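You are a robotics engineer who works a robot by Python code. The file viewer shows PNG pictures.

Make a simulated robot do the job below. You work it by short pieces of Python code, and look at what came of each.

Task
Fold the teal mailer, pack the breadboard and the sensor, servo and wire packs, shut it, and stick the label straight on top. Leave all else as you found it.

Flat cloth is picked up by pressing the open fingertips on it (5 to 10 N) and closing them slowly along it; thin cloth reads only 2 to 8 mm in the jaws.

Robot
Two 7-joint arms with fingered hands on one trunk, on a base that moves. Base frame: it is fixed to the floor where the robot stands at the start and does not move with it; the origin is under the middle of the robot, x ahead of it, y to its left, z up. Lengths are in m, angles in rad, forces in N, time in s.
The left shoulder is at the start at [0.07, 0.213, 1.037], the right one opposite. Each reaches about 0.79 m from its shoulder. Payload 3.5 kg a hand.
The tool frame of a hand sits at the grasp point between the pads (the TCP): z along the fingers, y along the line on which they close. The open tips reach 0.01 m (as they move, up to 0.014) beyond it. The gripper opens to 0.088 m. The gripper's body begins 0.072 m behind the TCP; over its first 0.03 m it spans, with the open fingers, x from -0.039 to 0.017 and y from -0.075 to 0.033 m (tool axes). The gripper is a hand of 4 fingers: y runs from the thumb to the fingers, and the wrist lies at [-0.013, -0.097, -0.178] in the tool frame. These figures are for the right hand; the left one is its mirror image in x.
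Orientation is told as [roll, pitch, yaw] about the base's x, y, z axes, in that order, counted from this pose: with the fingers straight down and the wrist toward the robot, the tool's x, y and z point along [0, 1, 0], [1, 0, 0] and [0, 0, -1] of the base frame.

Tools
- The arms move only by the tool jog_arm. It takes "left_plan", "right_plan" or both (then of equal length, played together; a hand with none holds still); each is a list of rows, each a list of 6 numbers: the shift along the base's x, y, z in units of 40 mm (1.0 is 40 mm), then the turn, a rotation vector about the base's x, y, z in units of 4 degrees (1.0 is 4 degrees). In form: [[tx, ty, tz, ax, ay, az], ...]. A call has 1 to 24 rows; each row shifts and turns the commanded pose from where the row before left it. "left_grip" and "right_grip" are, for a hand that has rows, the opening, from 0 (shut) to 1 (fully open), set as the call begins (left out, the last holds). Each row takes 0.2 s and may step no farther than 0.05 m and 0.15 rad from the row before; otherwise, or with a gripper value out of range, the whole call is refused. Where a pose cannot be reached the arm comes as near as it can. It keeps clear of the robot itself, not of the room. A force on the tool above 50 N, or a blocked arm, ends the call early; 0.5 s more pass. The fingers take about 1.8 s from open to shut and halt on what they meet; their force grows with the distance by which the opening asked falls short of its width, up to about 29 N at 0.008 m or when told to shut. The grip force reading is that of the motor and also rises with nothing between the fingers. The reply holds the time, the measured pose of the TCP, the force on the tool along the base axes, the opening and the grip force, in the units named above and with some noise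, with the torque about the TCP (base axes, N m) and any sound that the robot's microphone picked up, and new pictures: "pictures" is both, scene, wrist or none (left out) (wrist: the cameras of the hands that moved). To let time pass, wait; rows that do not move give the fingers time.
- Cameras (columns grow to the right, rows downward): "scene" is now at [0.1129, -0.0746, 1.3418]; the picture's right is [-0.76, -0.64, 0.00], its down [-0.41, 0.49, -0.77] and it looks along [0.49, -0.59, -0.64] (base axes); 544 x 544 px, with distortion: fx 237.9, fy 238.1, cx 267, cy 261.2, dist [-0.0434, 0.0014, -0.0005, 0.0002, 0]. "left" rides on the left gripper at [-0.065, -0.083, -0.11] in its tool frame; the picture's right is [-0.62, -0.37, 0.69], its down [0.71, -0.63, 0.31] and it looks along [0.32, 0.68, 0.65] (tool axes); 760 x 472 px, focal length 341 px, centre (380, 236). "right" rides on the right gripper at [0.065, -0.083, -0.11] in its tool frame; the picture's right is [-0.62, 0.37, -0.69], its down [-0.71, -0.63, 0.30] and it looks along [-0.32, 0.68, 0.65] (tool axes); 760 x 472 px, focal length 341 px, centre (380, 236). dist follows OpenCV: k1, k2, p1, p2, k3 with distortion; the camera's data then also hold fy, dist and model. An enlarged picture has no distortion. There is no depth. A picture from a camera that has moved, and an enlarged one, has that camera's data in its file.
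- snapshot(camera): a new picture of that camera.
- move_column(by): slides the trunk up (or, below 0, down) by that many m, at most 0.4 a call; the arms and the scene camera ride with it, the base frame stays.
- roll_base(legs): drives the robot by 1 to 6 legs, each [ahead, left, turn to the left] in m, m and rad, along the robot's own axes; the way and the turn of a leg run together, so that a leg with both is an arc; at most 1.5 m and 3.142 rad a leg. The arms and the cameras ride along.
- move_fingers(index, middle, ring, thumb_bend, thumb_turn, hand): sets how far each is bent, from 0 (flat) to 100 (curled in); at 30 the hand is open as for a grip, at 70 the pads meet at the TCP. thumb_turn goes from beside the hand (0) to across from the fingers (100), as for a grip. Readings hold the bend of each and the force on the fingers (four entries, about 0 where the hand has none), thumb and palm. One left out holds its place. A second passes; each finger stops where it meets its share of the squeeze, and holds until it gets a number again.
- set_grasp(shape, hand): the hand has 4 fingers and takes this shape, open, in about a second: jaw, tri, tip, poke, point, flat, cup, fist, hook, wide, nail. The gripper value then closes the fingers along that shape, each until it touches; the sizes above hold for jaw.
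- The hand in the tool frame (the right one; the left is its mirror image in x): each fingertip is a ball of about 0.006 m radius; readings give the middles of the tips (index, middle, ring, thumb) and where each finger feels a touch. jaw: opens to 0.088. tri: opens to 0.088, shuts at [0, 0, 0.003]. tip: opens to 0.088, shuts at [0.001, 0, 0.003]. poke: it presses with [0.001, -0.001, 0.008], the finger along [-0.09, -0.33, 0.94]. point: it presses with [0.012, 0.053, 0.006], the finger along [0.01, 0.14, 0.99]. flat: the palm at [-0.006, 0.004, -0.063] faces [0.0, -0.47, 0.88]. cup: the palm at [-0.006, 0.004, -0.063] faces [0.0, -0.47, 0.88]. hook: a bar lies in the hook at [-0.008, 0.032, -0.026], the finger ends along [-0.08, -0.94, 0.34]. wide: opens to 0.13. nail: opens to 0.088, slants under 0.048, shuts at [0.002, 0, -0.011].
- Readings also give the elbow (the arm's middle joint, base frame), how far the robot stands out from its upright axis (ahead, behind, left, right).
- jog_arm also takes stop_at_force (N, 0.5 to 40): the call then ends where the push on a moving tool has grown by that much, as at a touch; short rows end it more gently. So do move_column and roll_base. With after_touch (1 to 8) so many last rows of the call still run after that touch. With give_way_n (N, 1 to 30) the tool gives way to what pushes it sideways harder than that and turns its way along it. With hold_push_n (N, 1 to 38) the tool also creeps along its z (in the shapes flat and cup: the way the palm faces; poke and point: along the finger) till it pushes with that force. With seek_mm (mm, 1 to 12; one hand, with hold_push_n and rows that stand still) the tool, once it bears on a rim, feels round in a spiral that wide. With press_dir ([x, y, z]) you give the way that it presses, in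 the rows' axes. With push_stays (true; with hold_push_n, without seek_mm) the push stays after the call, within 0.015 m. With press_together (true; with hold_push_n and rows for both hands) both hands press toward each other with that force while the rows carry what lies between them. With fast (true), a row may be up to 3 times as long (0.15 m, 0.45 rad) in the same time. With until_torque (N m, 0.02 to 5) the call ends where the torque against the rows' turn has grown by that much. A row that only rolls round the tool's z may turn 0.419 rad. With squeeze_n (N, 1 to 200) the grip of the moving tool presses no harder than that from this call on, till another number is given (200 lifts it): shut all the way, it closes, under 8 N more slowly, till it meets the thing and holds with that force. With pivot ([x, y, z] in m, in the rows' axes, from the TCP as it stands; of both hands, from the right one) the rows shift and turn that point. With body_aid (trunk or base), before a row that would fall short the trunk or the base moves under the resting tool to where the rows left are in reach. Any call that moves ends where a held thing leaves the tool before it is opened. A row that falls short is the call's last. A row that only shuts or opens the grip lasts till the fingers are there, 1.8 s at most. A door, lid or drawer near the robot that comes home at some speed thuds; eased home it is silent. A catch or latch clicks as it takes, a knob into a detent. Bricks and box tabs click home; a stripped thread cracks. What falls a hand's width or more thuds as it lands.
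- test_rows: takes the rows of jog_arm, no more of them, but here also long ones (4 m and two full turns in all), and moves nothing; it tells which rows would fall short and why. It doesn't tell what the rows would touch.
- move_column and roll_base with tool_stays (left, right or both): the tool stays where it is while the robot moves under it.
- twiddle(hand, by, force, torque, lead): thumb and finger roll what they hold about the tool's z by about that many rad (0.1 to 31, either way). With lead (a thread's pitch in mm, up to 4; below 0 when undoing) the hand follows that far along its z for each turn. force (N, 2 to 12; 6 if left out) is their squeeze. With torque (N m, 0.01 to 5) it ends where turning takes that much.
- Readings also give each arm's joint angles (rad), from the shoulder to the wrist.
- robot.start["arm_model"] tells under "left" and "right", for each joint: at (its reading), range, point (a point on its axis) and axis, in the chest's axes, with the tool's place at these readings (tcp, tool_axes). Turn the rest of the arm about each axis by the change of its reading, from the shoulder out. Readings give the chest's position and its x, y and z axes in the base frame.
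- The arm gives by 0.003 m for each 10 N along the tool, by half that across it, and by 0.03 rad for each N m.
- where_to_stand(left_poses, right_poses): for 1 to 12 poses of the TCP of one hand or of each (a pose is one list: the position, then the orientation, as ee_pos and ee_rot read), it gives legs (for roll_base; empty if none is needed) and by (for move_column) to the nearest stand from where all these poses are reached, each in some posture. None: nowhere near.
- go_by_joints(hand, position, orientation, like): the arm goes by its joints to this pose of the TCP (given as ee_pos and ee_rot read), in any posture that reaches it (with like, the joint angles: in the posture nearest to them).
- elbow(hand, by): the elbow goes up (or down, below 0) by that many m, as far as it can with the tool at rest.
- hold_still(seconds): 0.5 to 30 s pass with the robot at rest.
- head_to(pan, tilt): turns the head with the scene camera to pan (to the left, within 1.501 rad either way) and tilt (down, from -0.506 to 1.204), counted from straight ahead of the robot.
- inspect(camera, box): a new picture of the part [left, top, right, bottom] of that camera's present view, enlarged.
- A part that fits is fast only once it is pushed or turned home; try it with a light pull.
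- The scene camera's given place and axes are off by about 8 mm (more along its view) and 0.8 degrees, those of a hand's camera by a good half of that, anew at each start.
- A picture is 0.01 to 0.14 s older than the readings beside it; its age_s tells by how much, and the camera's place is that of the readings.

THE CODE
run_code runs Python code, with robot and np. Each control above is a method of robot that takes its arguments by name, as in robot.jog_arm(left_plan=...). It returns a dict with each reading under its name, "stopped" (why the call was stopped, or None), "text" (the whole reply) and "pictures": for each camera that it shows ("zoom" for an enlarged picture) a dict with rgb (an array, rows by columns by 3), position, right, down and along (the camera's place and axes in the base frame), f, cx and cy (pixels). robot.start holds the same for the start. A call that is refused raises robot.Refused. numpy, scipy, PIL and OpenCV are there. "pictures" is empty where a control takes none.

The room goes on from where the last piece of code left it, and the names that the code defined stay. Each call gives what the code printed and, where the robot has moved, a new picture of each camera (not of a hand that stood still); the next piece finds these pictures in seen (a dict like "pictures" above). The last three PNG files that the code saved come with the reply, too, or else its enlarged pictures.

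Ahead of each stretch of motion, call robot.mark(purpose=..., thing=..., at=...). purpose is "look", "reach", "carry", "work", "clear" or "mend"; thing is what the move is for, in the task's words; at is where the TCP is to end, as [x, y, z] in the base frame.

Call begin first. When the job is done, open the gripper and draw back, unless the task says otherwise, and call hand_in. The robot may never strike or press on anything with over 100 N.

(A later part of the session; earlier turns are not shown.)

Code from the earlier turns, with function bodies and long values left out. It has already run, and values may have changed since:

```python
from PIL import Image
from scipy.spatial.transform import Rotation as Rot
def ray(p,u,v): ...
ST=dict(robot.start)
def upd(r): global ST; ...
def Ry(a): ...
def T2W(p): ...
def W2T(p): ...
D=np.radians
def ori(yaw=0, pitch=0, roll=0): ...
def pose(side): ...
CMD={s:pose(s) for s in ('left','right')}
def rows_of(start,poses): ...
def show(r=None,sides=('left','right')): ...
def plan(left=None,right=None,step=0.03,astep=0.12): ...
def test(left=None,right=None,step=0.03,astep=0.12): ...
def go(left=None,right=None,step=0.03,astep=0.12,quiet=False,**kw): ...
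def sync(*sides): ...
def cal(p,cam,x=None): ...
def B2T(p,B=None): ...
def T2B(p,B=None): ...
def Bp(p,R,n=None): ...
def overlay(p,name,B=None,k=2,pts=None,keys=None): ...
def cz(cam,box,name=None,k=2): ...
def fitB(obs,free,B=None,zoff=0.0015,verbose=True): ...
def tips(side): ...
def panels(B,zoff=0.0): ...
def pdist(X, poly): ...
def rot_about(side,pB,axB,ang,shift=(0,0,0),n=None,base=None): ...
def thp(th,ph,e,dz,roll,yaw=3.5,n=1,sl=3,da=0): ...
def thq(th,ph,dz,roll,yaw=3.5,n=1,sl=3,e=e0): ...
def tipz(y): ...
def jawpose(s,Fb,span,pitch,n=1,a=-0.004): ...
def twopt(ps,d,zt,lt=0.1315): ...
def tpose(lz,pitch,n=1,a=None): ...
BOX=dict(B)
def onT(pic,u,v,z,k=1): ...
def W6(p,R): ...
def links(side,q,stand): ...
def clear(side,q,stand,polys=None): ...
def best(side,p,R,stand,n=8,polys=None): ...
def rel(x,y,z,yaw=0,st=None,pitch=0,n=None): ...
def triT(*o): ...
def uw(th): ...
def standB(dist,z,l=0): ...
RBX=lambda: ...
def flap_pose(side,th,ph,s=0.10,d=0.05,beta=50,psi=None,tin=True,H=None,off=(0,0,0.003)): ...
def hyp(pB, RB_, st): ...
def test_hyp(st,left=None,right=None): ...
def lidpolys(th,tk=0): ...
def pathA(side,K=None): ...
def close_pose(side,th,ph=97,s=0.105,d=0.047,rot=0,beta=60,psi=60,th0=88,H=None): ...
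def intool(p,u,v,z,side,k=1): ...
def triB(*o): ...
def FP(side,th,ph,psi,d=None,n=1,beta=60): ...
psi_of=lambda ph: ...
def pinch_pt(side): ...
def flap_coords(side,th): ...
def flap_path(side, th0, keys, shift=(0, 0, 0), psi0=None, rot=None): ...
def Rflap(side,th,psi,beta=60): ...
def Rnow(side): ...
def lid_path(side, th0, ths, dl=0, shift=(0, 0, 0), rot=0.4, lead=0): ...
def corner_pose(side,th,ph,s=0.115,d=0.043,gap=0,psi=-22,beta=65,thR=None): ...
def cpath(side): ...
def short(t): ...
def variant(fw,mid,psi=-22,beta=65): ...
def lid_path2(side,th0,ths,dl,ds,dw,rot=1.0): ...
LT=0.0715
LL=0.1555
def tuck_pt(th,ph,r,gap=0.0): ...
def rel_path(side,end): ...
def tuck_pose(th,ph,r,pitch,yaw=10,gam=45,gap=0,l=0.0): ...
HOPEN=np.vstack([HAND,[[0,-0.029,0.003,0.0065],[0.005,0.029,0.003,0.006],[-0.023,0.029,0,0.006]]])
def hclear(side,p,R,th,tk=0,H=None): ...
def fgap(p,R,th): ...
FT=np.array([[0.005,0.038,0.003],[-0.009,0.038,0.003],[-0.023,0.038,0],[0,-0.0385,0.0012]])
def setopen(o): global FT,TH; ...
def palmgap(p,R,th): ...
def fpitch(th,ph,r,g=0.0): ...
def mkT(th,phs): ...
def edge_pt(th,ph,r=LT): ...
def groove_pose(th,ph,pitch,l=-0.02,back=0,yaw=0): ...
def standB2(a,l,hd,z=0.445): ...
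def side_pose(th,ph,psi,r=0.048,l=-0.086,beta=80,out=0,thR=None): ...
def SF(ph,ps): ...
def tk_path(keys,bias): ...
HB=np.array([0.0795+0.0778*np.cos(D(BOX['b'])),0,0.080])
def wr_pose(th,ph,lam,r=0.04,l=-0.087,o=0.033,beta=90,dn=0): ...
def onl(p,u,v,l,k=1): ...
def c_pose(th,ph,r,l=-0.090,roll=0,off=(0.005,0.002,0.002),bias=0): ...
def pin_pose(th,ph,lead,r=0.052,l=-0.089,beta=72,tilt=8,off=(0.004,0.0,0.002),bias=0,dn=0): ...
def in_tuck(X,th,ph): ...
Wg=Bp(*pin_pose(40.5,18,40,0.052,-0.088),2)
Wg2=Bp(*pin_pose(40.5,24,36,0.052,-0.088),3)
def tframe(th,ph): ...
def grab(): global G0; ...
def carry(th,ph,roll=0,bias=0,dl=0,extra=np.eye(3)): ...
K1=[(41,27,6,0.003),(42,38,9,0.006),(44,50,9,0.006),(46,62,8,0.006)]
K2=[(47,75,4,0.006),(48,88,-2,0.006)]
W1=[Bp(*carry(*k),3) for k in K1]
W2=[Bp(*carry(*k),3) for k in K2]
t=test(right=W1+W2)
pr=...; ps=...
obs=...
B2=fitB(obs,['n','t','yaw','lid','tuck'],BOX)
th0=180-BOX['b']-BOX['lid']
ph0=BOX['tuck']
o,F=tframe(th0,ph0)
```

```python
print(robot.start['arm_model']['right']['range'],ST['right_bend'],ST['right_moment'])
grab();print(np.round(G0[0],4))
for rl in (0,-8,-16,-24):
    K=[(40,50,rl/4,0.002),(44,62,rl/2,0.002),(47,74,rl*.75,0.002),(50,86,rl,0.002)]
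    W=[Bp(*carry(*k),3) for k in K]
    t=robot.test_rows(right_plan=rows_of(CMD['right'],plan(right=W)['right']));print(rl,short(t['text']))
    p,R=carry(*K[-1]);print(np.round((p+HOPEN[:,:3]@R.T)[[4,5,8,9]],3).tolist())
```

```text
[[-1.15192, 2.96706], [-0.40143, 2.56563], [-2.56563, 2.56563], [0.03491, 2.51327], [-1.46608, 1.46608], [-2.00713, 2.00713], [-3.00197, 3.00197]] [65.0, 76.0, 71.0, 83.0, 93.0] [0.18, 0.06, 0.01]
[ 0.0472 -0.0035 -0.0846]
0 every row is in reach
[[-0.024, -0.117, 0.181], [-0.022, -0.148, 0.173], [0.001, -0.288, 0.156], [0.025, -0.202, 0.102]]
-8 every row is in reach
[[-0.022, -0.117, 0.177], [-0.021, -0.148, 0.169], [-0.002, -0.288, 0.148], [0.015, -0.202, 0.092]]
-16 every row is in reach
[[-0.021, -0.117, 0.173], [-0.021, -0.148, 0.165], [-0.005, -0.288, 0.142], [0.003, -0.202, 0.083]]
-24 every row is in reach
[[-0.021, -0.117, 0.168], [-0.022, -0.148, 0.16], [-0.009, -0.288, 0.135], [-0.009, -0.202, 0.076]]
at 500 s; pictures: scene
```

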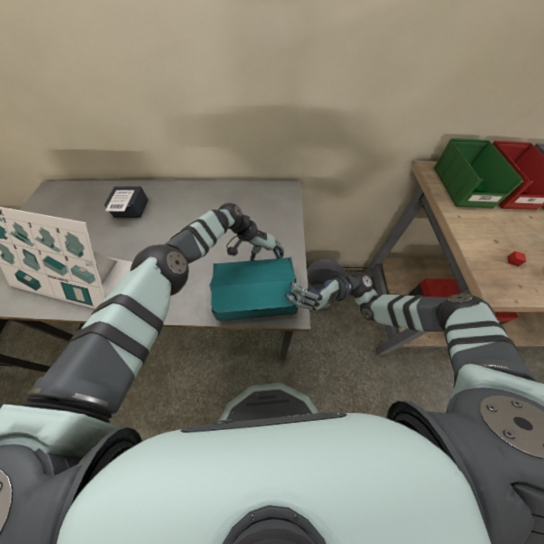

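```python
K=[(39,49,-1,0.002),(42,61,-2,0.002),(46,76,-4,0.002)]
W=[Bp(*carry(*k),3) for k in K]
robot.mark(purpose='work',thing='tuck of the teal mailer',at=[float(x) for x in W[-1][0]])
r=go(right=W,stop_at_force=9)
show(sides=('left',));print(np.round(tips('right'),4)); print(ST['right_fingertips'],ST['right_moment'])
ps=cz('scene',[170,200,340,350],'s.png',k=1)
pr=cal(robot.snapshot(camera='right')['pictures']['right'],'right')
```

```text
right T [0.0683 0.0784 0.1788] rpy [-106.5    0.3  168.4] err [-3.1  1.   1. ] F [-7.8 -0.5  5.2] w 0.0012 ff [38.0, 0.0, 0.0, 0.0, 29.3, 0.1] q [ 0.89  0.62  1.29  1.06 -1.36 -1.47 -2.84] elb [-0.05 -0.22  0.28]
  + left_touch [[-0.0082, 0.0481, 0.0042], None, None, None]
  + right_touch [[0.0114, 0.0123, 0.0045], None, None, [0.0149, 0.0121, -0.0054]]
  + right joints allow a turn about the tool's z of [6.283, 0.0]
left T [0.2088 0.1431 0.0619] rpy [ -7.2   0.6 -83.8] err [3.3 0.8 0.1] F [ 9.1  0.4 -0.7] w 0.0792 ff [9.1, 0.0, 0.0, 0.1, 0.1, 0.0] q [ 1.4  -0.13  0.57  0.47 -0.09 -0.98 -1.42] elb [-0.02  0.31  0.37]
[[-0.064  -0.0801  0.1715]
 [-0.0475 -0.0967  0.1856]
 [-0.0573 -0.096   0.2009]
 [-0.0627 -0.087   0.1608]]
[[0.0086, 0.0132, 0.0035], [-0.0078, -0.0078, -0.0026], [-0.0232, 0.0017, -0.0006], [0.0171, 0.0099, -0.0054]] [0.34, -0.09, 0.19]
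at 502 s; pictures: scene, right, s.png
```

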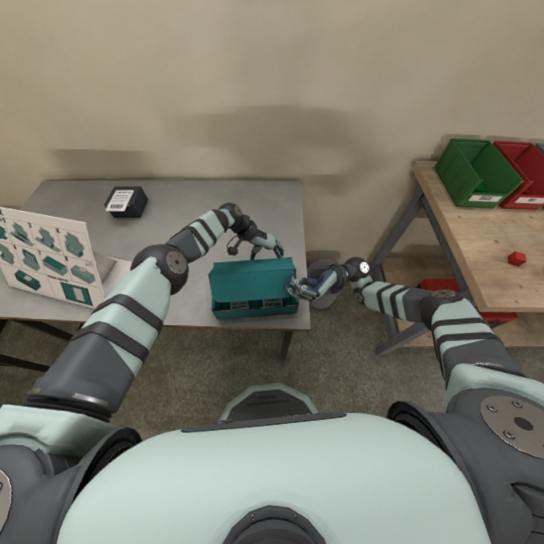

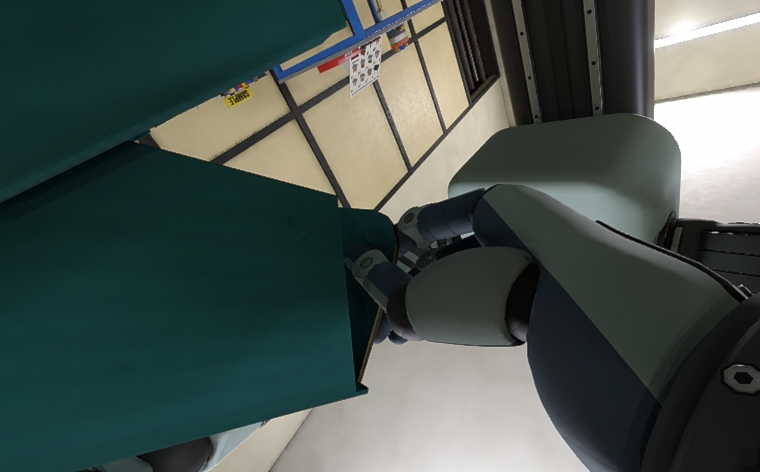

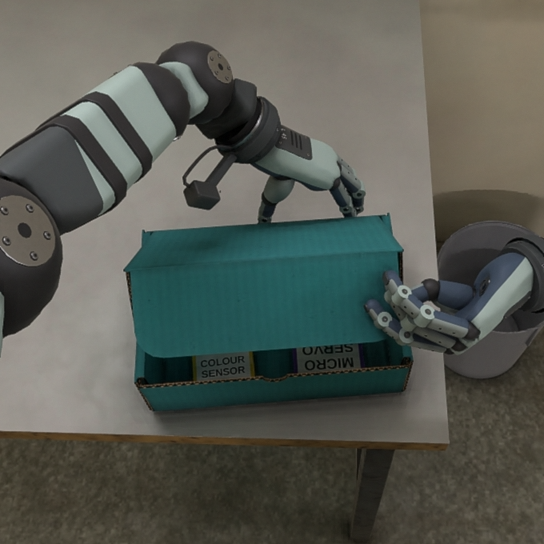

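```python
obs=[(ps,1,'lid',2,(124,270)),(ps,1,'tuck',4,(157,357)),(ps,1,'lid',1,(153,231)),(ps,1,'lid',0,(379,215)),(ps,1,'lid',3,(404,250)),(ps,1,'f',1,(154,410)),(ps,1,'f',0,(403,390)),(ps,1,'f',2,(139,386)),(ps,1,'f',3,(410,366))]
B2=fitB(obs,['n','t','yaw','lid','tuck'],BOX); BOX.update({k:B2[k] for k in('n','t','yaw','lid','tuck')})
th0=180-BOX['b']-BOX['lid'];ph0=BOX['tuck'];print(th0,ph0,in_tuck(tips('right'),th0,ph0))
overlay(ps,'o.png',B2,k=2,keys=['lid','tuck','f','oL','oR'])
z=cz('right',[280,160,480,410],'z.png',k=1)
o,F=tframe(th0,ph0);print(np.round(F.T@Rnow('right'),2)); print(np.round(tips('left'),4))
```

```text
fit {'n': 0.1146, 't': 0.1736, 'yaw': 6.2982, 'lid': 45.8742, 'tuck': 61.508} res [ 1.   0.7  0.7 -1.2  2.   0.3 -1.7  0.5 -1.2  0.4  2.1 -0.3 -2.8  0.4  0.9  0.9 -1.2 -0.1]
45.56577966837497 61.50796738098519 [[ 0.0437 -0.0079 -0.08  ]
 [ 0.0237  0.0011 -0.0964]
 [ 0.029   0.0185 -0.0958]
 [ 0.0453 -0.0185 -0.0869]]
[[ 0.18  0.92 -0.35]
 [-0.95  0.26  0.18]
 [ 0.25  0.3   0.92]]
[[ 0.0851 -0.0864  0.0593]
 [ 0.0989 -0.0849  0.0569]
 [ 0.1124 -0.0861  0.0587]
 [ 0.0905  0.006   0.0602]]
at 502 s; pictures: o.png, z.png
```

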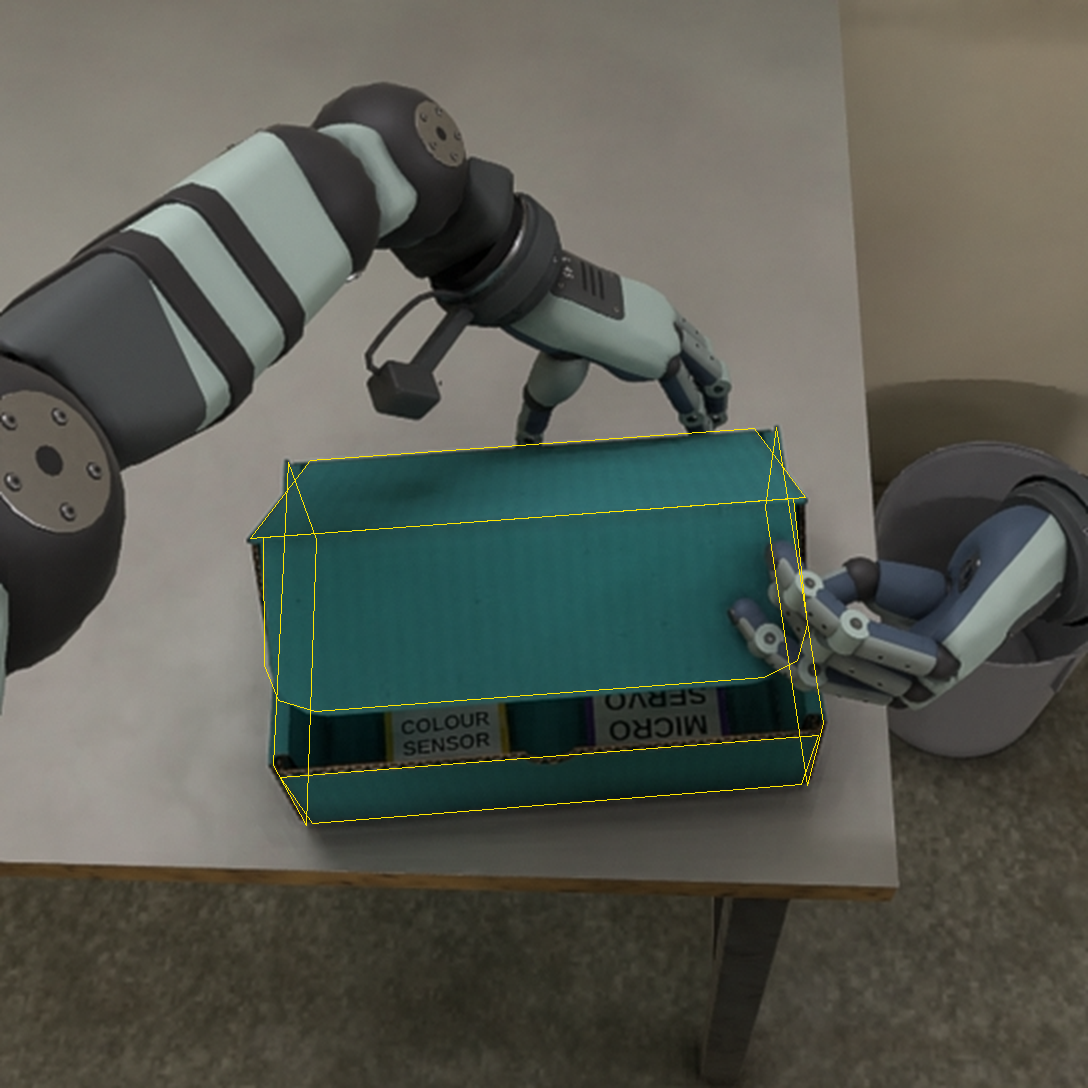

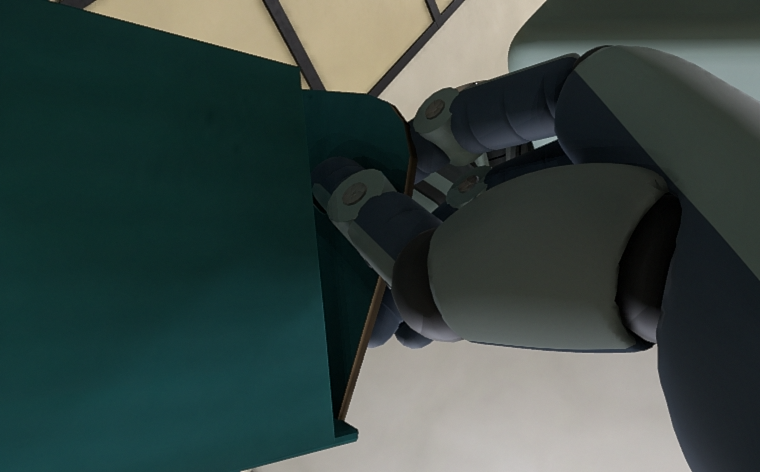

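```python
def elev(A,C): d=A-C;return np.degrees(np.arctan2(d[2],-d[0]))
C=onl(z,343,421,-0.108);A=onl(z,411,170,-0.108);print(np.round(C,4),np.round(A,4),elev(A,C))
C2=onl(z,335,437,-0.116);A2=onl(z,300,67,-0.116);print(np.round(C2,4),np.round(A2,4),elev(A2,C2))
L1=onl(z,357,438,-0.113);L2=onl(z,243,471,-0.113);print(np.round(L1,4),elev(L1,L2),elev(L1,HB),np.linalg.norm((L1-HB)[[0,2]]))
```

```text
[-0.0295 -0.108   0.193 ] [-0.0736 -0.108   0.1613] -35.757082475365
[-0.0243 -0.116   0.1849] [-0.0564 -0.116   0.1227] -62.733481100251964
[-0.0284 -0.113   0.1938] 44.71462187382534 46.01695436251879 0.15812025976029473
at 502 s; pictures: none, as the robot has not moved
```

```python
th0,ph0=45.6,79.0;BOX['tuck']=ph0;print(in_tuck(tips('right'),th0,ph0))
grab()
K=[(48,86,-2,0.0),(50,93,-5,0.0)]
W=[Bp(*carry(*k),2) for k in K]
t=test(right=W)
if 'every row' in t['text']:
    robot.mark(purpose='work',thing='tuck of the teal mailer',at=[float(x) for x in W[-1][0]])
    r=go(right=W,stop_at_force=6)
    show(sides=('left',));print(np.round(tips('right'),4)); print(ST['right_fingertips'],ST['right_moment'])
    ps=cz('scene',[170,200,340,350],'s.png',k=1)
    z=cz('right',[280,160,480,410],'z.png',k=1)
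```

```text
[[ 0.0441  0.0056 -0.08  ]
 [ 0.0224  0.0082 -0.0964]
 [ 0.0222  0.0264 -0.0958]
 [ 0.0489 -0.0041 -0.0869]]
TEST {'right': 4} every row is in reach
right fingertips at the last pose, as now bent (base frame): [[0.271, -0.903, 0.952], [0.282, -0.923, 0.968], [0.272, -0.918, 0.982], [0.272, -0.91, 0.942]]
right T [0.0815 0.0791 0.1819] rpy [-108.2    4.7  168.5] err [-2.5  0.3  1.3] F [-9.5 -1.5  9.4] w 0.0011 ff [38.8, 1.5, 0.0, 0.1, 34.2, 0.0] q [ 0.87  0.59  1.39  1.   -1.3  -1.56 -2.9 ] elb [-0.05 -0.21  0.28]
  + left_touch [[-0.0084, 0.0482, 0.0044], None, None, None]
  + right_touch [[0.012, 0.012, 0.0058], [-0.0051, -0.01, -0.0033], None, [0.0151, 0.0119, -0.0054]]
  + right joints allow a turn about the tool's z of [6.109, 0.0]
left T [0.2084 0.1434 0.062 ] rpy [ -7.1   0.7 -83.5] err [2.9 1.  0.2] F [ 8.7  0.8 -1.3] w 0.0774 ff [9.4, 0.1, 0.1, 0.0, 0.1, 0.0] q [ 1.39 -0.13  0.57  0.47 -0.09 -0.98 -1.42] elb [-0.03  0.31  0.37]
[[-0.0535 -0.0808  0.1738]
 [-0.038  -0.0972  0.1891]
 [-0.049  -0.0967  0.2035]
 [-0.0513 -0.0876  0.1632]]
[[0.0086, 0.0132, 0.0035], [-0.0078, -0.0078, -0.0026], [-0.0232, 0.0017, -0.0006], [0.0171, 0.0099, -0.0054]] [0.25, -0.09, 0.13]
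at 504 s; pictures: scene, right, s.png, z.png
```

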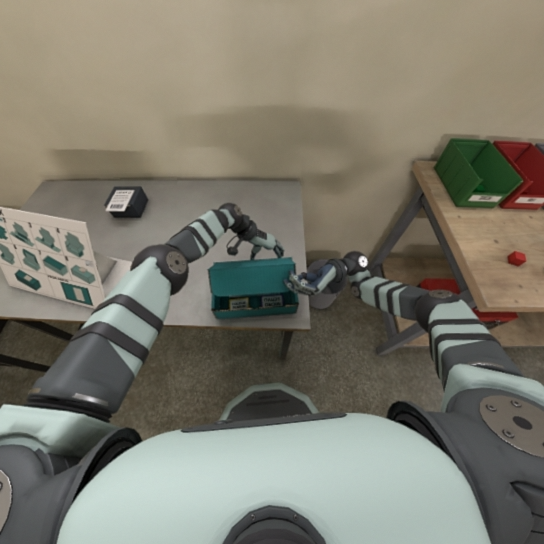

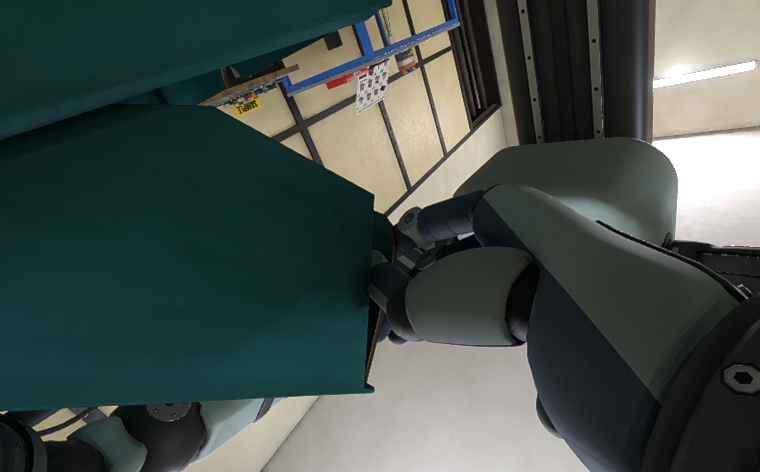

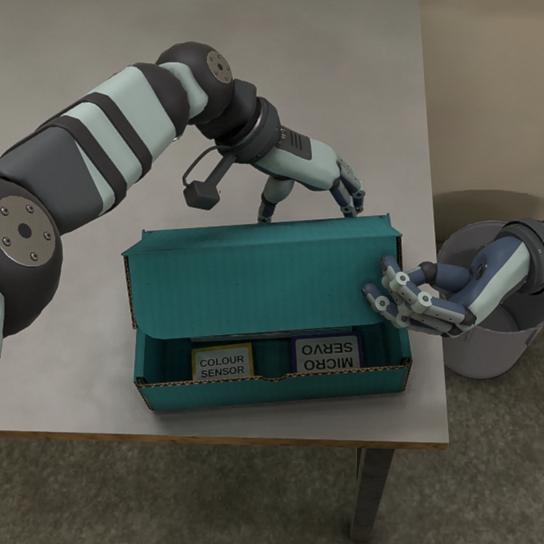

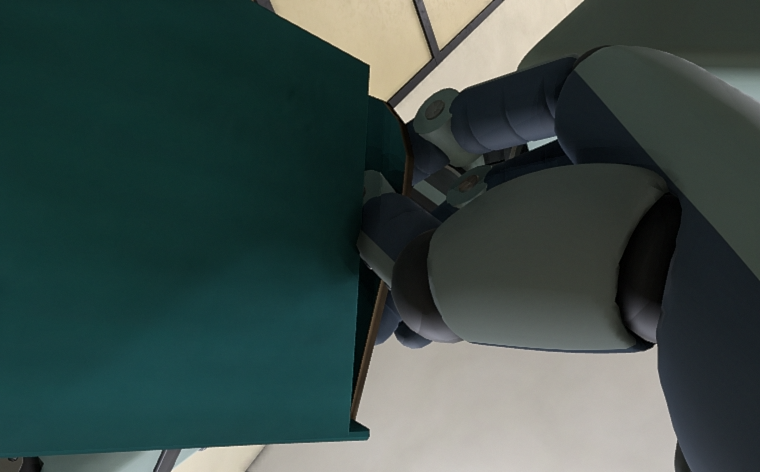

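```python
th0,ph0=49.5,90.0;print(in_tuck(tips('right'),th0,ph0))
grab()
U1=[Bp(*carry(48,81,2,-0.001),1),Bp(*carry(46,71,5,-0.003),2)]
U2=[Bp(*carry(45,67,-4,-0.003,0),2),Bp(*carry(44,64,-18,-0.003,-0.003),2),Bp(*carry(44,63,-26,-0.003,-0.016),1),Bp(*carry(44,63,-32,-0.003,-0.045),1)]
t=test(right=U1+U2,astep=0.14)
# corner-hold candidates
setopen(0.056);YW=18;GM=33;LT_=-0.05
for th,ph,r_ in[(42,62,0.042),(38,75,0.042),(36,90,0.042),(33,102,0.042),(27,102,0.042),(20,98,0.042)]:
    pt=fpitch(th,ph,r_,0.002)
    if pt is None: print(th,ph,None);continue
    p,R=tuck_pose(th,ph,r_,pt,YW,GM,0,LT_);print(th,ph,round(pt,1),np.round(p,3),np.round(R[:,2],2),palmgap(p,R,th),np.round([ (p+R@t_-HB)@uw(th)[0] for t_ in FT[:3]],3),np.round(p+R@np.array([-0.013,-0.097,-0.178]),3))
```

```text
[[ 0.0417  0.0034 -0.0808]
 [ 0.0199  0.005  -0.0972]
 [ 0.019   0.0232 -0.0967]
 [ 0.0469 -0.006  -0.0876]]
TEST {'right': 10} every row is in reach
right fingertips at the last pose, as now bent (base frame): [[0.241, -0.942, 0.955], [0.259, -0.963, 0.952], [0.264, -0.963, 0.969], [0.233, -0.947, 0.947]]
42 62 4.0 [-0.043 -0.04   0.18 ] [-0.11  0.54 -0.84] (0.0329, [-0.035, -0.004, -0.028]) [0.139 0.131 0.124] [-0.112 -0.176  0.315]
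38 75 13.6 [-0.047 -0.04   0.166] [ 0.02  0.58 -0.82] (0.026, [-0.035, -0.007, -0.037]) [0.136 0.127 0.12 ] [-0.136 -0.182  0.281]
36 90 19.5 [-0.044 -0.041  0.154] [ 0.1   0.6  -0.79] (0.0173, [-0.035, -0.011, -0.049]) [0.129 0.12  0.113] [-0.143 -0.186  0.256]
33 102 23.4 [-0.041 -0.041  0.143] [ 0.15  0.62 -0.77] (0.0101, [-0.036, -0.018, -0.061]) [0.121 0.112 0.104] [-0.146 -0.189  0.235]
27 102 29.7 [-0.047 -0.042  0.13 ] [ 0.23  0.65 -0.73] (0.0089, [-0.034, -0.016, -0.062]) [0.122 0.112 0.104] [-0.161 -0.192  0.205]
20 98 37.0 [-0.055 -0.042  0.115] [ 0.31  0.67 -0.67] (0.0082, [-0.034, -0.013, -0.061]) [0.125 0.115 0.107] [-0.177 -0.195  0.17 ]
at 504 s; pictures: scene
```

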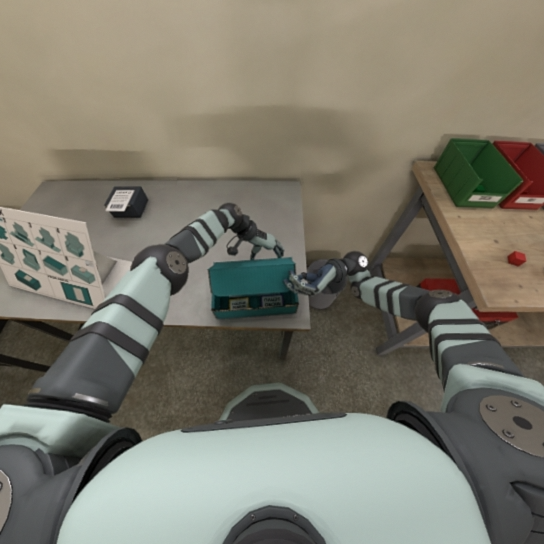

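```python
robot.mark(purpose='clear',thing='tuck of the teal mailer',at=[float(x) for x in U2[-1][0]])
r=go(right=U1,astep=0.14)
r=go(right=U2,right_grip=0.016/0.088,astep=0.14)
show(sides=('left',));print(np.round(tips('right'),4)); print(ST['right_fingertips'])
ps=cz('scene',[170,200,340,350],'s.png',k=1)
pr=cal(robot.snapshot(camera='right')['pictures']['right'],'right')
```

```text
right T [0.0687 0.0783 0.1846] rpy [-104.5   -5.2  168.4] err [-1.   1.   1.2] F [-4.   1.4  4. ] w 0.0003 ff [35.0, 0.2, 0.1, 0.1, 29.4, 0.0] q [ 0.9   0.64  1.27  1.11 -1.34 -1.42 -2.78] elb [-0.05 -0.22  0.28]
  + left_touch [[-0.0095, 0.0466, 0.005], None, None, None]
  + right_touch [[0.0118, 0.0111, 0.0056], None, None, [0.0149, 0.0129, -0.0043]]
  + right joints allow a turn about the tool's z of [6.283, 0.0]
right T [0.0715 0.0314 0.1722] rpy [-86.2 -45.6 159.9] err [-0.6 -0.8  0.3] F [-0.5 -0.2 -0.1] w 0.0124 ff [0.0, 0.0, 0.0, 0.0, 0.0, 0.0] q [ 0.65  0.81  1.6   1.26 -1.1  -1.36 -2.26] elb [-0.1  -0.27  0.27]
  + right joints allow a turn about the tool's z of [6.283, -0.698]
left T [0.2044 0.1417 0.0608] rpy [ -7.6   0.6 -84.7] err [-1.1 -0.6 -1. ] F [0.2 0.5 0.1] w 0.077 ff [0.0, 0.1, 0.1, 0.0, 0.0, 0.1] q [ 1.4  -0.13  0.57  0.48 -0.1  -0.99 -1.43] elb [-0.03  0.31  0.37]
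[[-0.0694 -0.1303  0.1777]
 [-0.0576 -0.1344  0.1853]
 [-0.0521 -0.1382  0.1988]
 [-0.0598 -0.1383  0.1719]]
[[0.0051, 0.0127, 0.0012], [-0.0091, 0.0095, 0.0019], [-0.0232, 0.0145, 0.0], [0.0007, 0.0001, -0.002]]
at 507 s; pictures: scene, right, left, s.png
```

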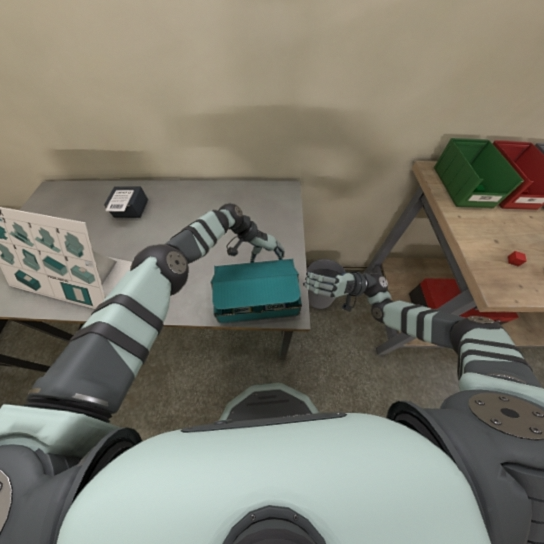

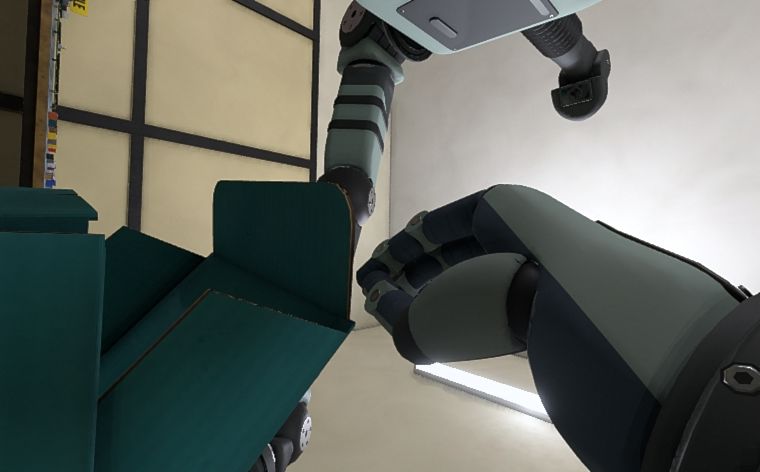

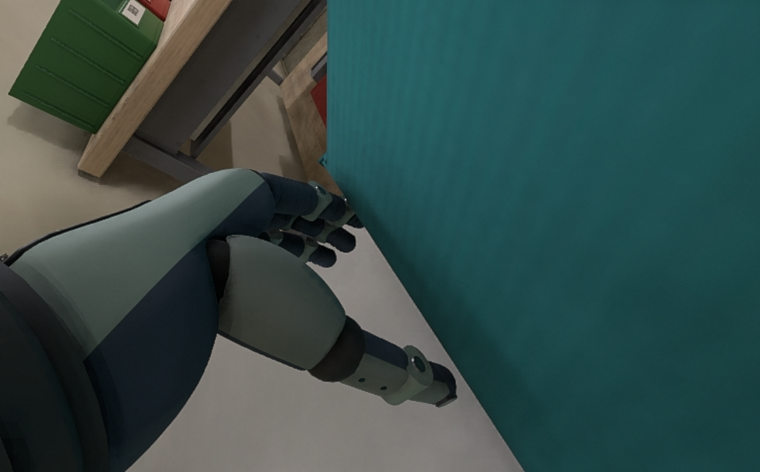

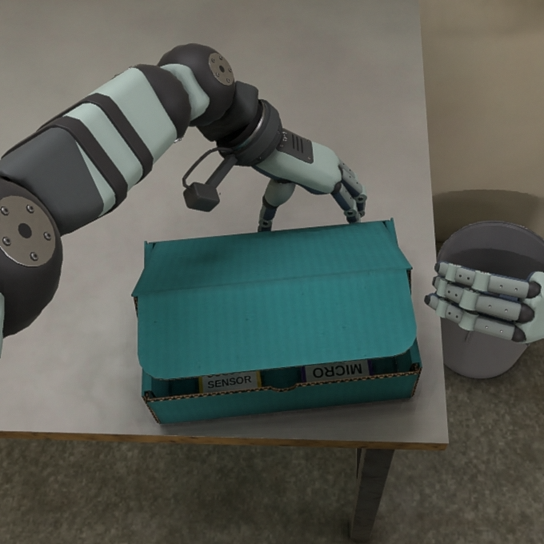

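```python
obs=[(ps,1,'lid',2,(133,294)),(ps,1,'lid',3,(412,268)),(ps,1,'tuck',4,(163,378)),(ps,1,'tuck',5,(392,356)),(ps,1,'lid',1,(156,242)),(ps,1,'lid',0,(384,219)),(ps,1,'f',1,(161,423)),(ps,1,'f',0,(410,397)),(ps,1,'f',2,(146,400)),(ps,1,'f',3,(418,371)),
 (pr,1,'lid',2,(212,254)),(pr,1,'tuck',4,(222,180))]
B=dict(BOX);B['lid']=50;B['tuck']=50
B2=fitB(obs,['n','t','yaw','lid','tuck'],B); BOX.update({k:B2[k] for k in('n','t','yaw','lid','tuck')})
th0=180-BOX['b']-BOX['lid'];ph0=BOX['tuck'];print(th0,ph0)
overlay(ps,'o.png',B2,k=2,keys=['lid','tuck','f','oL','oR'])
overlay(pr,'o2.png',B2,k=1.5,keys=['lid','tuck','f','oL','oR','flL','flR'])
print(np.round(tips('left'),4))
C=onl(pr,349,318,-0.108);A=onl(pr,349,215,-0.108);print(np.round(C,4),np.round(A,4),elev(A,C),elev(C,HB))
```

```text
fit {'n': 0.1051, 't': 0.1678, 'yaw': 7.5904, 'lid': 49.2994, 'tuck': 45.2382} res [-0.6  1.  -0.8  0.9  1.1 -1.2  2.5 -2.   1.5 -0.3 -2.9  2.4  1.4 -1.  -2.2  0.1  0.9  0.2 -0.6  2.1 -1.2 -1.  -1.3  1.4]
42.14064574790919 45.238238942635654
[[ 0.087  -0.0855  0.0593]
 [ 0.102  -0.0834  0.0557]
 [ 0.1154 -0.0851  0.0574]
 [ 0.097   0.0078  0.0591]]
[-0.0363 -0.108   0.1838] [-0.0899 -0.108   0.1765] -7.69619022256955 41.40100662383512
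at 507 s; pictures: o.png, o2.png
```

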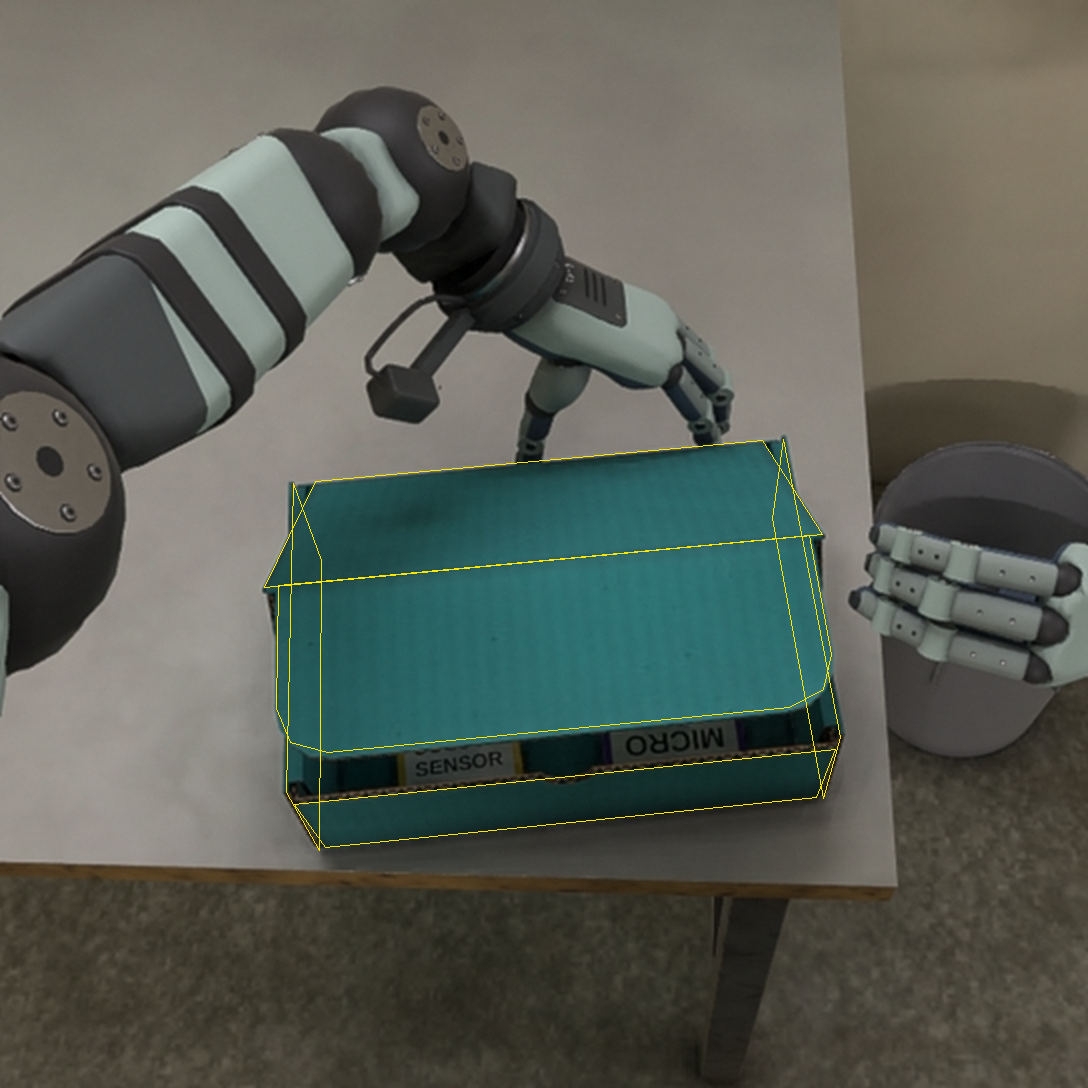

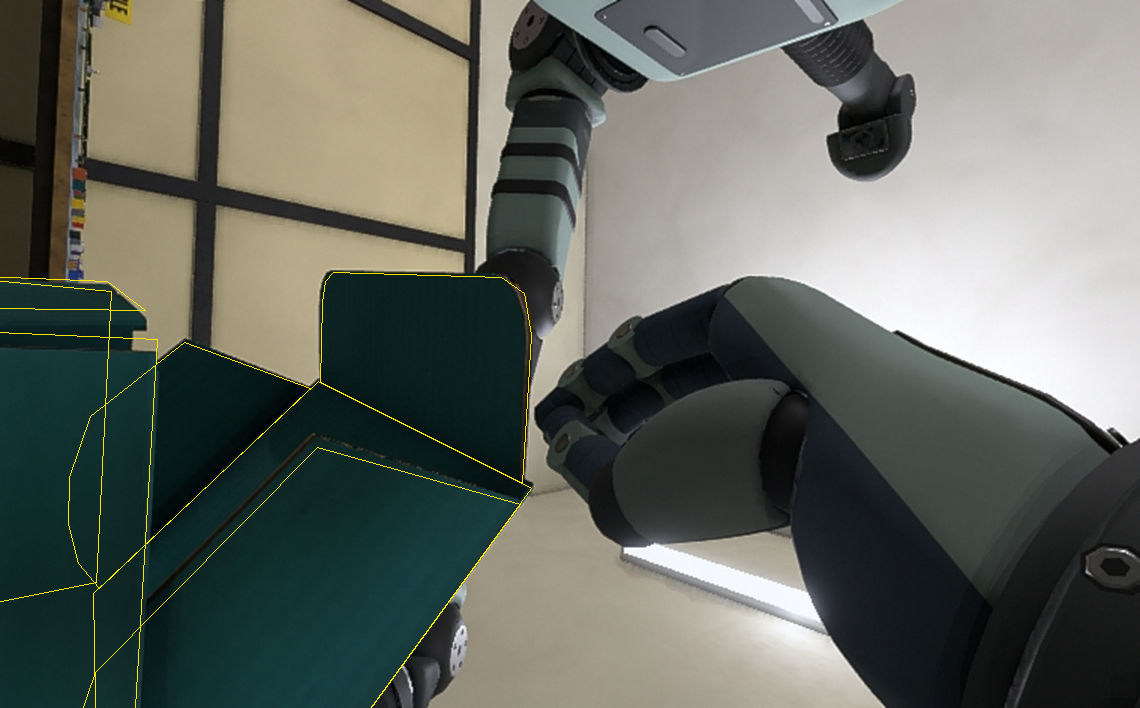

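```python
z=cz('right',[340,165,560,302],'z.png',k=1)
def inx(p,u,v,x,side='right',k=1):
    o,d=ray(p,u/k,v/k);P,R=pose(side);o=R.T@(o-P);d=R.T@d;return o+d*(x-o[0])/d[0]
for nm,(u,v),x in [('tip',(365,276),0.005),('dip',(380,247),0.0115),('pip',(417,219),0.014),('mcp',(490,205),0.012)]:
    print(nm,np.round(inx(pr,u,v,x),4))
print(ST['right_fingertips'],ST['right_bend'])
s2=cz('scene',[290,255,370,315],'s2.png',k=1)
```

```text
tip [0.005  0.0136 0.0023]
dip [ 0.0115  0.023  -0.0088]
pip [ 0.014   0.0295 -0.0308]
mcp [ 0.012   0.0202 -0.0663]
[[0.0051, 0.0127, 0.0012], [-0.0091, 0.0095, 0.0019], [-0.0232, 0.0145, 0.0], [0.0007, 0.0001, -0.002]] [65.0, 68.0, 63.0, 67.0, 100.0]
at 507 s; pictures: z.png, s2.png
```

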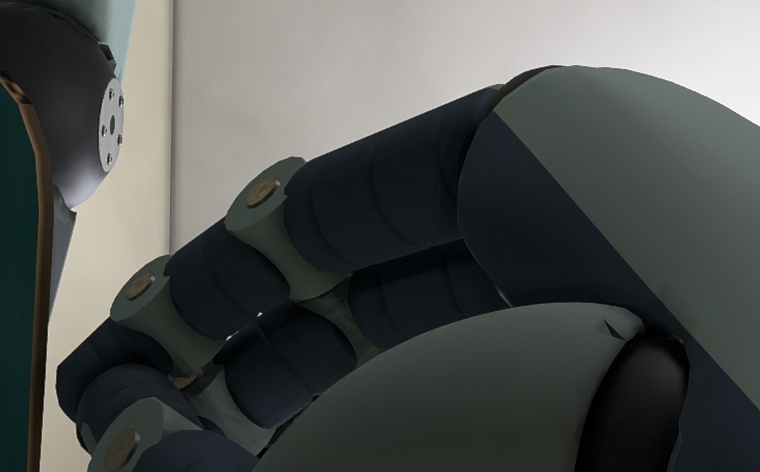

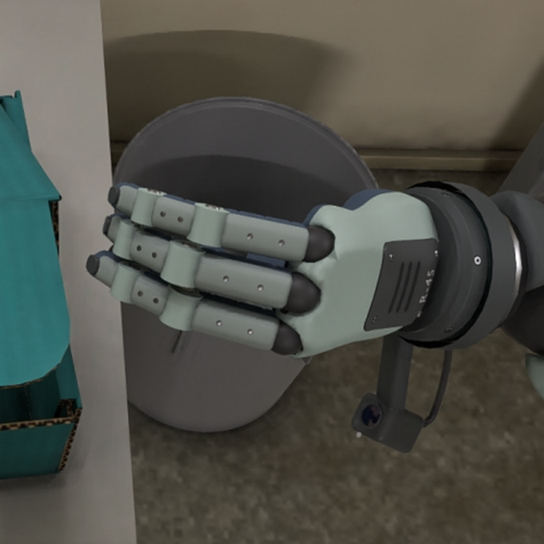

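```python
robot.mark(purpose='reach',thing='tuck of the teal mailer',at=[float(x) for x in T2W(B2T([-0.15,-0.045,0.16]))])
r=upd(robot.set_grasp(shape='hook',hand='right'));show(r,('right',));print(ST['right_fingertips'],ST['right_bend'])
pr=cal(robot.snapshot(camera='right')['pictures']['right'],'right');Image.fromarray(pr['rgb']).save('r.png')
z=cz('right',[330,130,560,273],'z.png',k=1)
s2=cz('scene',[290,250,370,320],'s2.png',k=1)
```

```text
right T [0.0718 0.0315 0.1725] rpy [-86.3 -45.7 160.1] err [-0.3 -0.7  0.6] F [-1.4 -0.4 -0.2] w 0.04 ff [0.0, 0.0, 0.0, 0.1, 0.0, 0.0] q [ 0.65  0.81  1.61  1.25 -1.1  -1.36 -2.26] elb [-0.1  -0.27  0.27]
[[0.0072, 0.0278, -0.014], [-0.0091, 0.0326, -0.0071], [-0.0235, 0.0283, -0.011], [0.0411, 0.0404, -0.0359]] [58.0, 51.0, 55.0, 76.0, 17.0]
at 508 s; pictures: scene, right, r.png, z.png, s2.png
```

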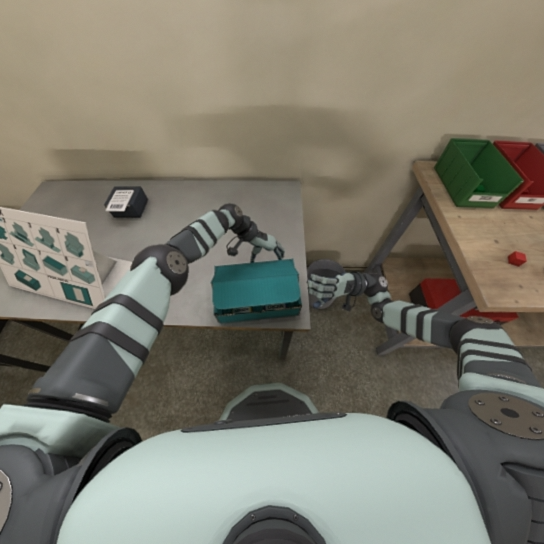

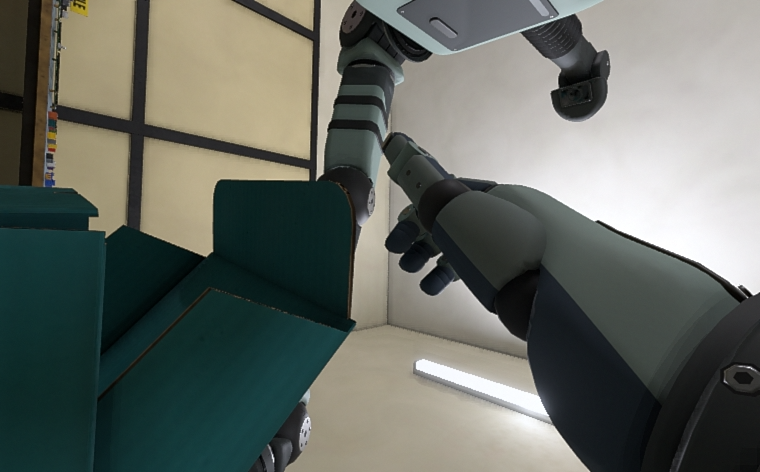

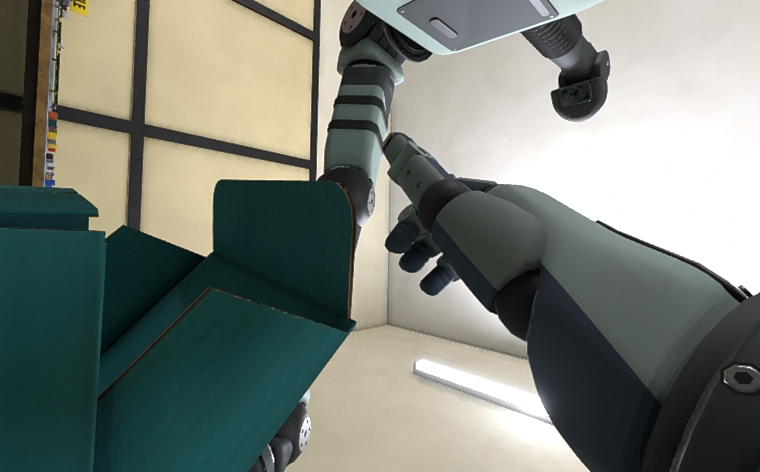

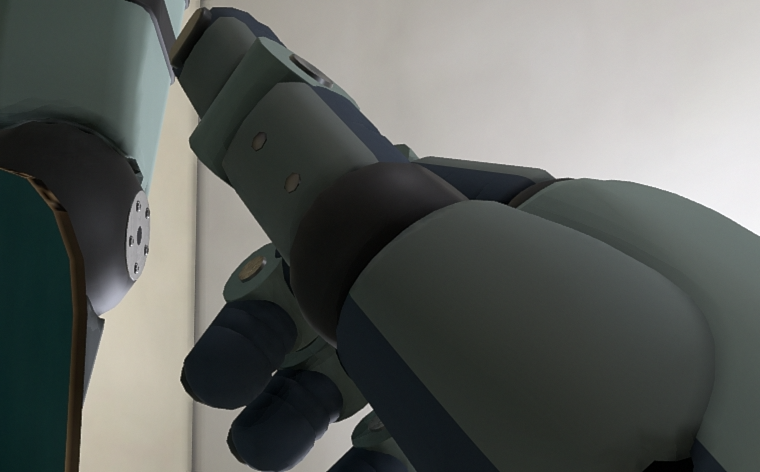

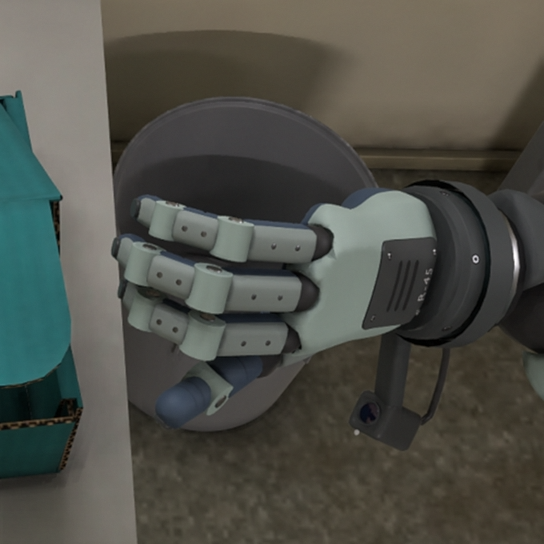

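```python
sync('right','left')
PIP=np.array([-0.009,0.053,-0.040]);DIP=np.array([-0.009,0.047,-0.014]);RF=0.0075;S0=0.017
def knuck(th,ph,pitch,l=-0.045,yaw=-3,push=0.0):
    R=ori(yaw,pitch);d=(DIP-PIP)/np.linalg.norm(DIP-PIP);nrm=np.array([0,d[2],-d[1]]);al=np.degrees(np.arctan2(nrm[2],nrm[1]))
    an=90-(ph-th)+pitch;u,w=uw(th);n=np.sin(D(ph))*u-np.cos(D(ph))*w
    if an>=al: c=PIP+S0*d+RF*nrm;q=edge_pt(th,ph,LT)+0.0015*n;r=LT
    else: r=LT-S0-RF*D(al-an);c=PIP+RF*np.array([0,np.cos(D(an)),np.sin(D(an))]);q=edge_pt(th,ph,r)+0.0015*n
    return q+[push,l,0]-R@c,R
HH=np.array([[*PIP,0.009],[*DIP,0.008],[0.009,0.047,-0.042,0.009],[0.008,0.041,-0.019,0.008],[-0.024,0.047,-0.04,0.009],[-0.024,0.042,-0.016,0.008],[-0.009,0.033,-0.007,0.007],[0.041,0.040,-0.036,0.008],[0.04,0.015,-0.05,0.014],[0.006,0.02,-0.068,0.013],[-0.024,0.02,-0.068,0.013],[-0.008,-0.005,-0.08,0.03],[-0.01,-0.035,-0.105,0.038],[-0.012,-0.065,-0.14,0.04],[-0.013,-0.097,-0.178,0.048],[0.065,-0.083,-0.11,0.025]])
def boxclear(p,R,B=None,H=HH,keys=('lid','tuck','f','oR','oL','b','flR')):
    P=panels(B or BOX);X=p+H[:,:3]@R.T
    a=np.array([pdist(X,np.array([T2B(v) for v in P[k]]))-H[:,3] for k in keys]);i=np.unravel_index(a.argmin(),a.shape)
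    return round(float(a.min()),4),keys[i[0]],int(i[1])
p0=T2B(W2T(CMD['right'][0]));R0=Rnow('right')
pA,RA=knuck(42,46.5,-15,push=-0.012);print(np.round(pA,3),np.degrees(np.linalg.norm(Rot.from_matrix(RA@R0.T).as_rotvec())))
def sl(Ra,Rb,f): return Rot.from_rotvec(Rot.from_matrix(Rb@Ra.T).as_rotvec()*f).as_matrix()@Ra
from scipy.interpolate import CubicSpline
cs=CubicSpline([0,0.3,0.6,0.82,1],[p0,[-0.10,-0.158,0.18],[-0.165,-0.135,0.182],[-0.182,-0.075,0.178],pA])
fs=np.linspace(0,1,21)[1:]
AP=[(cs(f),sl(R0,RA,min(1,f/0.92))) for f in fs]
print([boxclear(*x) for x in AP])
KP=[(42,50,-15,0.004),(41.5,60,-15,0.006),(41,70,-15,0.007),(40,80,-16,0.007),(39,90,-18,0.007)]
KQ=[(37,97,-24,0.007),(33,101,-32,0.007),(29,101,-39,0.007),(25,100,-44,0.007),(21.5,97,-46,0.007)]
for k in KP+KQ:
    p,R=knuck(*k[:3],push=0);B=dict(BOX);B['lid']=180-B['b']-k[0];B['tuck']=k[1]
    print(k,np.round(p,4),boxclear(p,R,B,keys=('f','oR')),boxclear(p,R,B,H=HH[7:],keys=('lid','tuck')),np.round(edge_pt(k[0],k[1]),4))
t=test(right=[Bp(*x,1) for x in AP],astep=0.149)
t=test(right=[Bp(*x,1) for x in AP]+[Bp(*knuck(*k[:3],push=k[3]),1) for k in KP+KQ],astep=0.149)
```

```text
[-0.177 -0.033  0.174] 143.79917055225562
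[(0.0272, 'tuck', 3), (0.0323, 'tuck', 3), (0.0368, 'tuck', 6), (0.0403, 'tuck', 6), (0.0431, 'tuck', 6), (0.0451, 'tuck', 6), (0.0471, 'tuck', 6), (0.0487, 'tuck', 6), (0.049, 'tuck', 6), (0.048, 'tuck', 6), (0.0464, 'tuck', 1), (0.0418, 'tuck', 1), (0.0367, 'tuck', 1), (0.0316, 'tuck', 1), (0.026, 'tuck', 1), (0.0227, 'tuck', 1), (0.0207, 'tuck', 1), (0.0193, 'tuck', 0), (0.0149, 'tuck', 0), (0.0125, 'tuck', 0)]
(42, 50, -15, 0.004) [-0.1648 -0.0329  0.1692] (0.0888, 'f', 1) (0.0143, 'tuck', 0) [-0.1049  0.      0.1741]
(41.5, 60, -15, 0.006) [-0.1629 -0.0329  0.1554] (0.0752, 'f', 1) (0.0144, 'tuck', 0) [-0.1028  0.      0.1604]
(41, 70, -15, 0.007) [-0.1588 -0.0329  0.1423] (0.0615, 'f', 1) (0.0144, 'tuck', 0) [-0.0984  0.      0.1474]
(40, 80, -16, 0.007) [-0.1531 -0.0329  0.1298] (0.047, 'f', 1) (0.0138, 'tuck', 0) [-0.0924  0.      0.134 ]
(39, 90, -18, 0.007) [-0.1454 -0.0328  0.12  ] (0.0336, 'f', 1) (0.0123, 'tuck', 0) [-0.0844  0.      0.1223]
(37, 97, -24, 0.007) [-0.1414 -0.0323  0.1167] (0.0246, 'f', 1) (0.0115, 'tuck', 0) [-0.0785  0.      0.1117]
(33, 101, -32, 0.007) [-0.1422 -0.0322  0.1145] (0.0168, 'f', 1) (0.0122, 'tuck', 0) [-0.0757  0.      0.0984]
(29, 101, -39, 0.007) [-0.1444 -0.0322  0.1128] (0.0128, 'f', 1) (0.0122, 'tuck', 0) [-0.0766  0.      0.0874]
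(25, 100, -44, 0.007) [-0.1462 -0.0322  0.1088] (0.0112, 'f', 1) (0.0107, 'tuck', 2) [-0.078   0.      0.0767]
(21.5, 97, -46, 0.007) [-0.1491 -0.0322  0.1025] (0.0044, 'f', 0) (0.0089, 'tuck', 2) [-0.0811  0.      0.0678]
TEST {'right': 20} right hand would fall short: row 10, 11, 12, 13, 14, 15, 16, 17, 18, 19 (row 10: joint 4 at its end (1 is at the shoulder); short by 0.01 m and 0.105 rad; another posture of the arm reaches the last pose; with body_aid the robot looks for a place from which the rows are in reach)
right fingertips at the last pose, as now bent (base frame): [[0.18, -0.833, 0.959], [0.178, -0.849, 0.952], [0.172, -0.863, 0.956], [0.207, -0.805, 0.977]]
TEST {'right': 30} right hand would fall short: row 8, 9, 10, 11, 12, 13, 14, 15, 16, 17, 18, 19, 20, 21, 22, 23, 24 (row 8: joint 4 at its end (1 is at the shoulder); short by 0.021 m and 0.244 rad; another posture of the arm reaches the last pose; with body_aid the robot looks for a place from which the rows are in reach)
right fingertips at the last pose, as now bent (base frame): [[0.214, -0.84, 0.871], [0.208, -0.855, 0.864], [0.204, -0.869, 0.869], [0.246, -0.813, 0.877]]
at 508 s; pictures: scene
```

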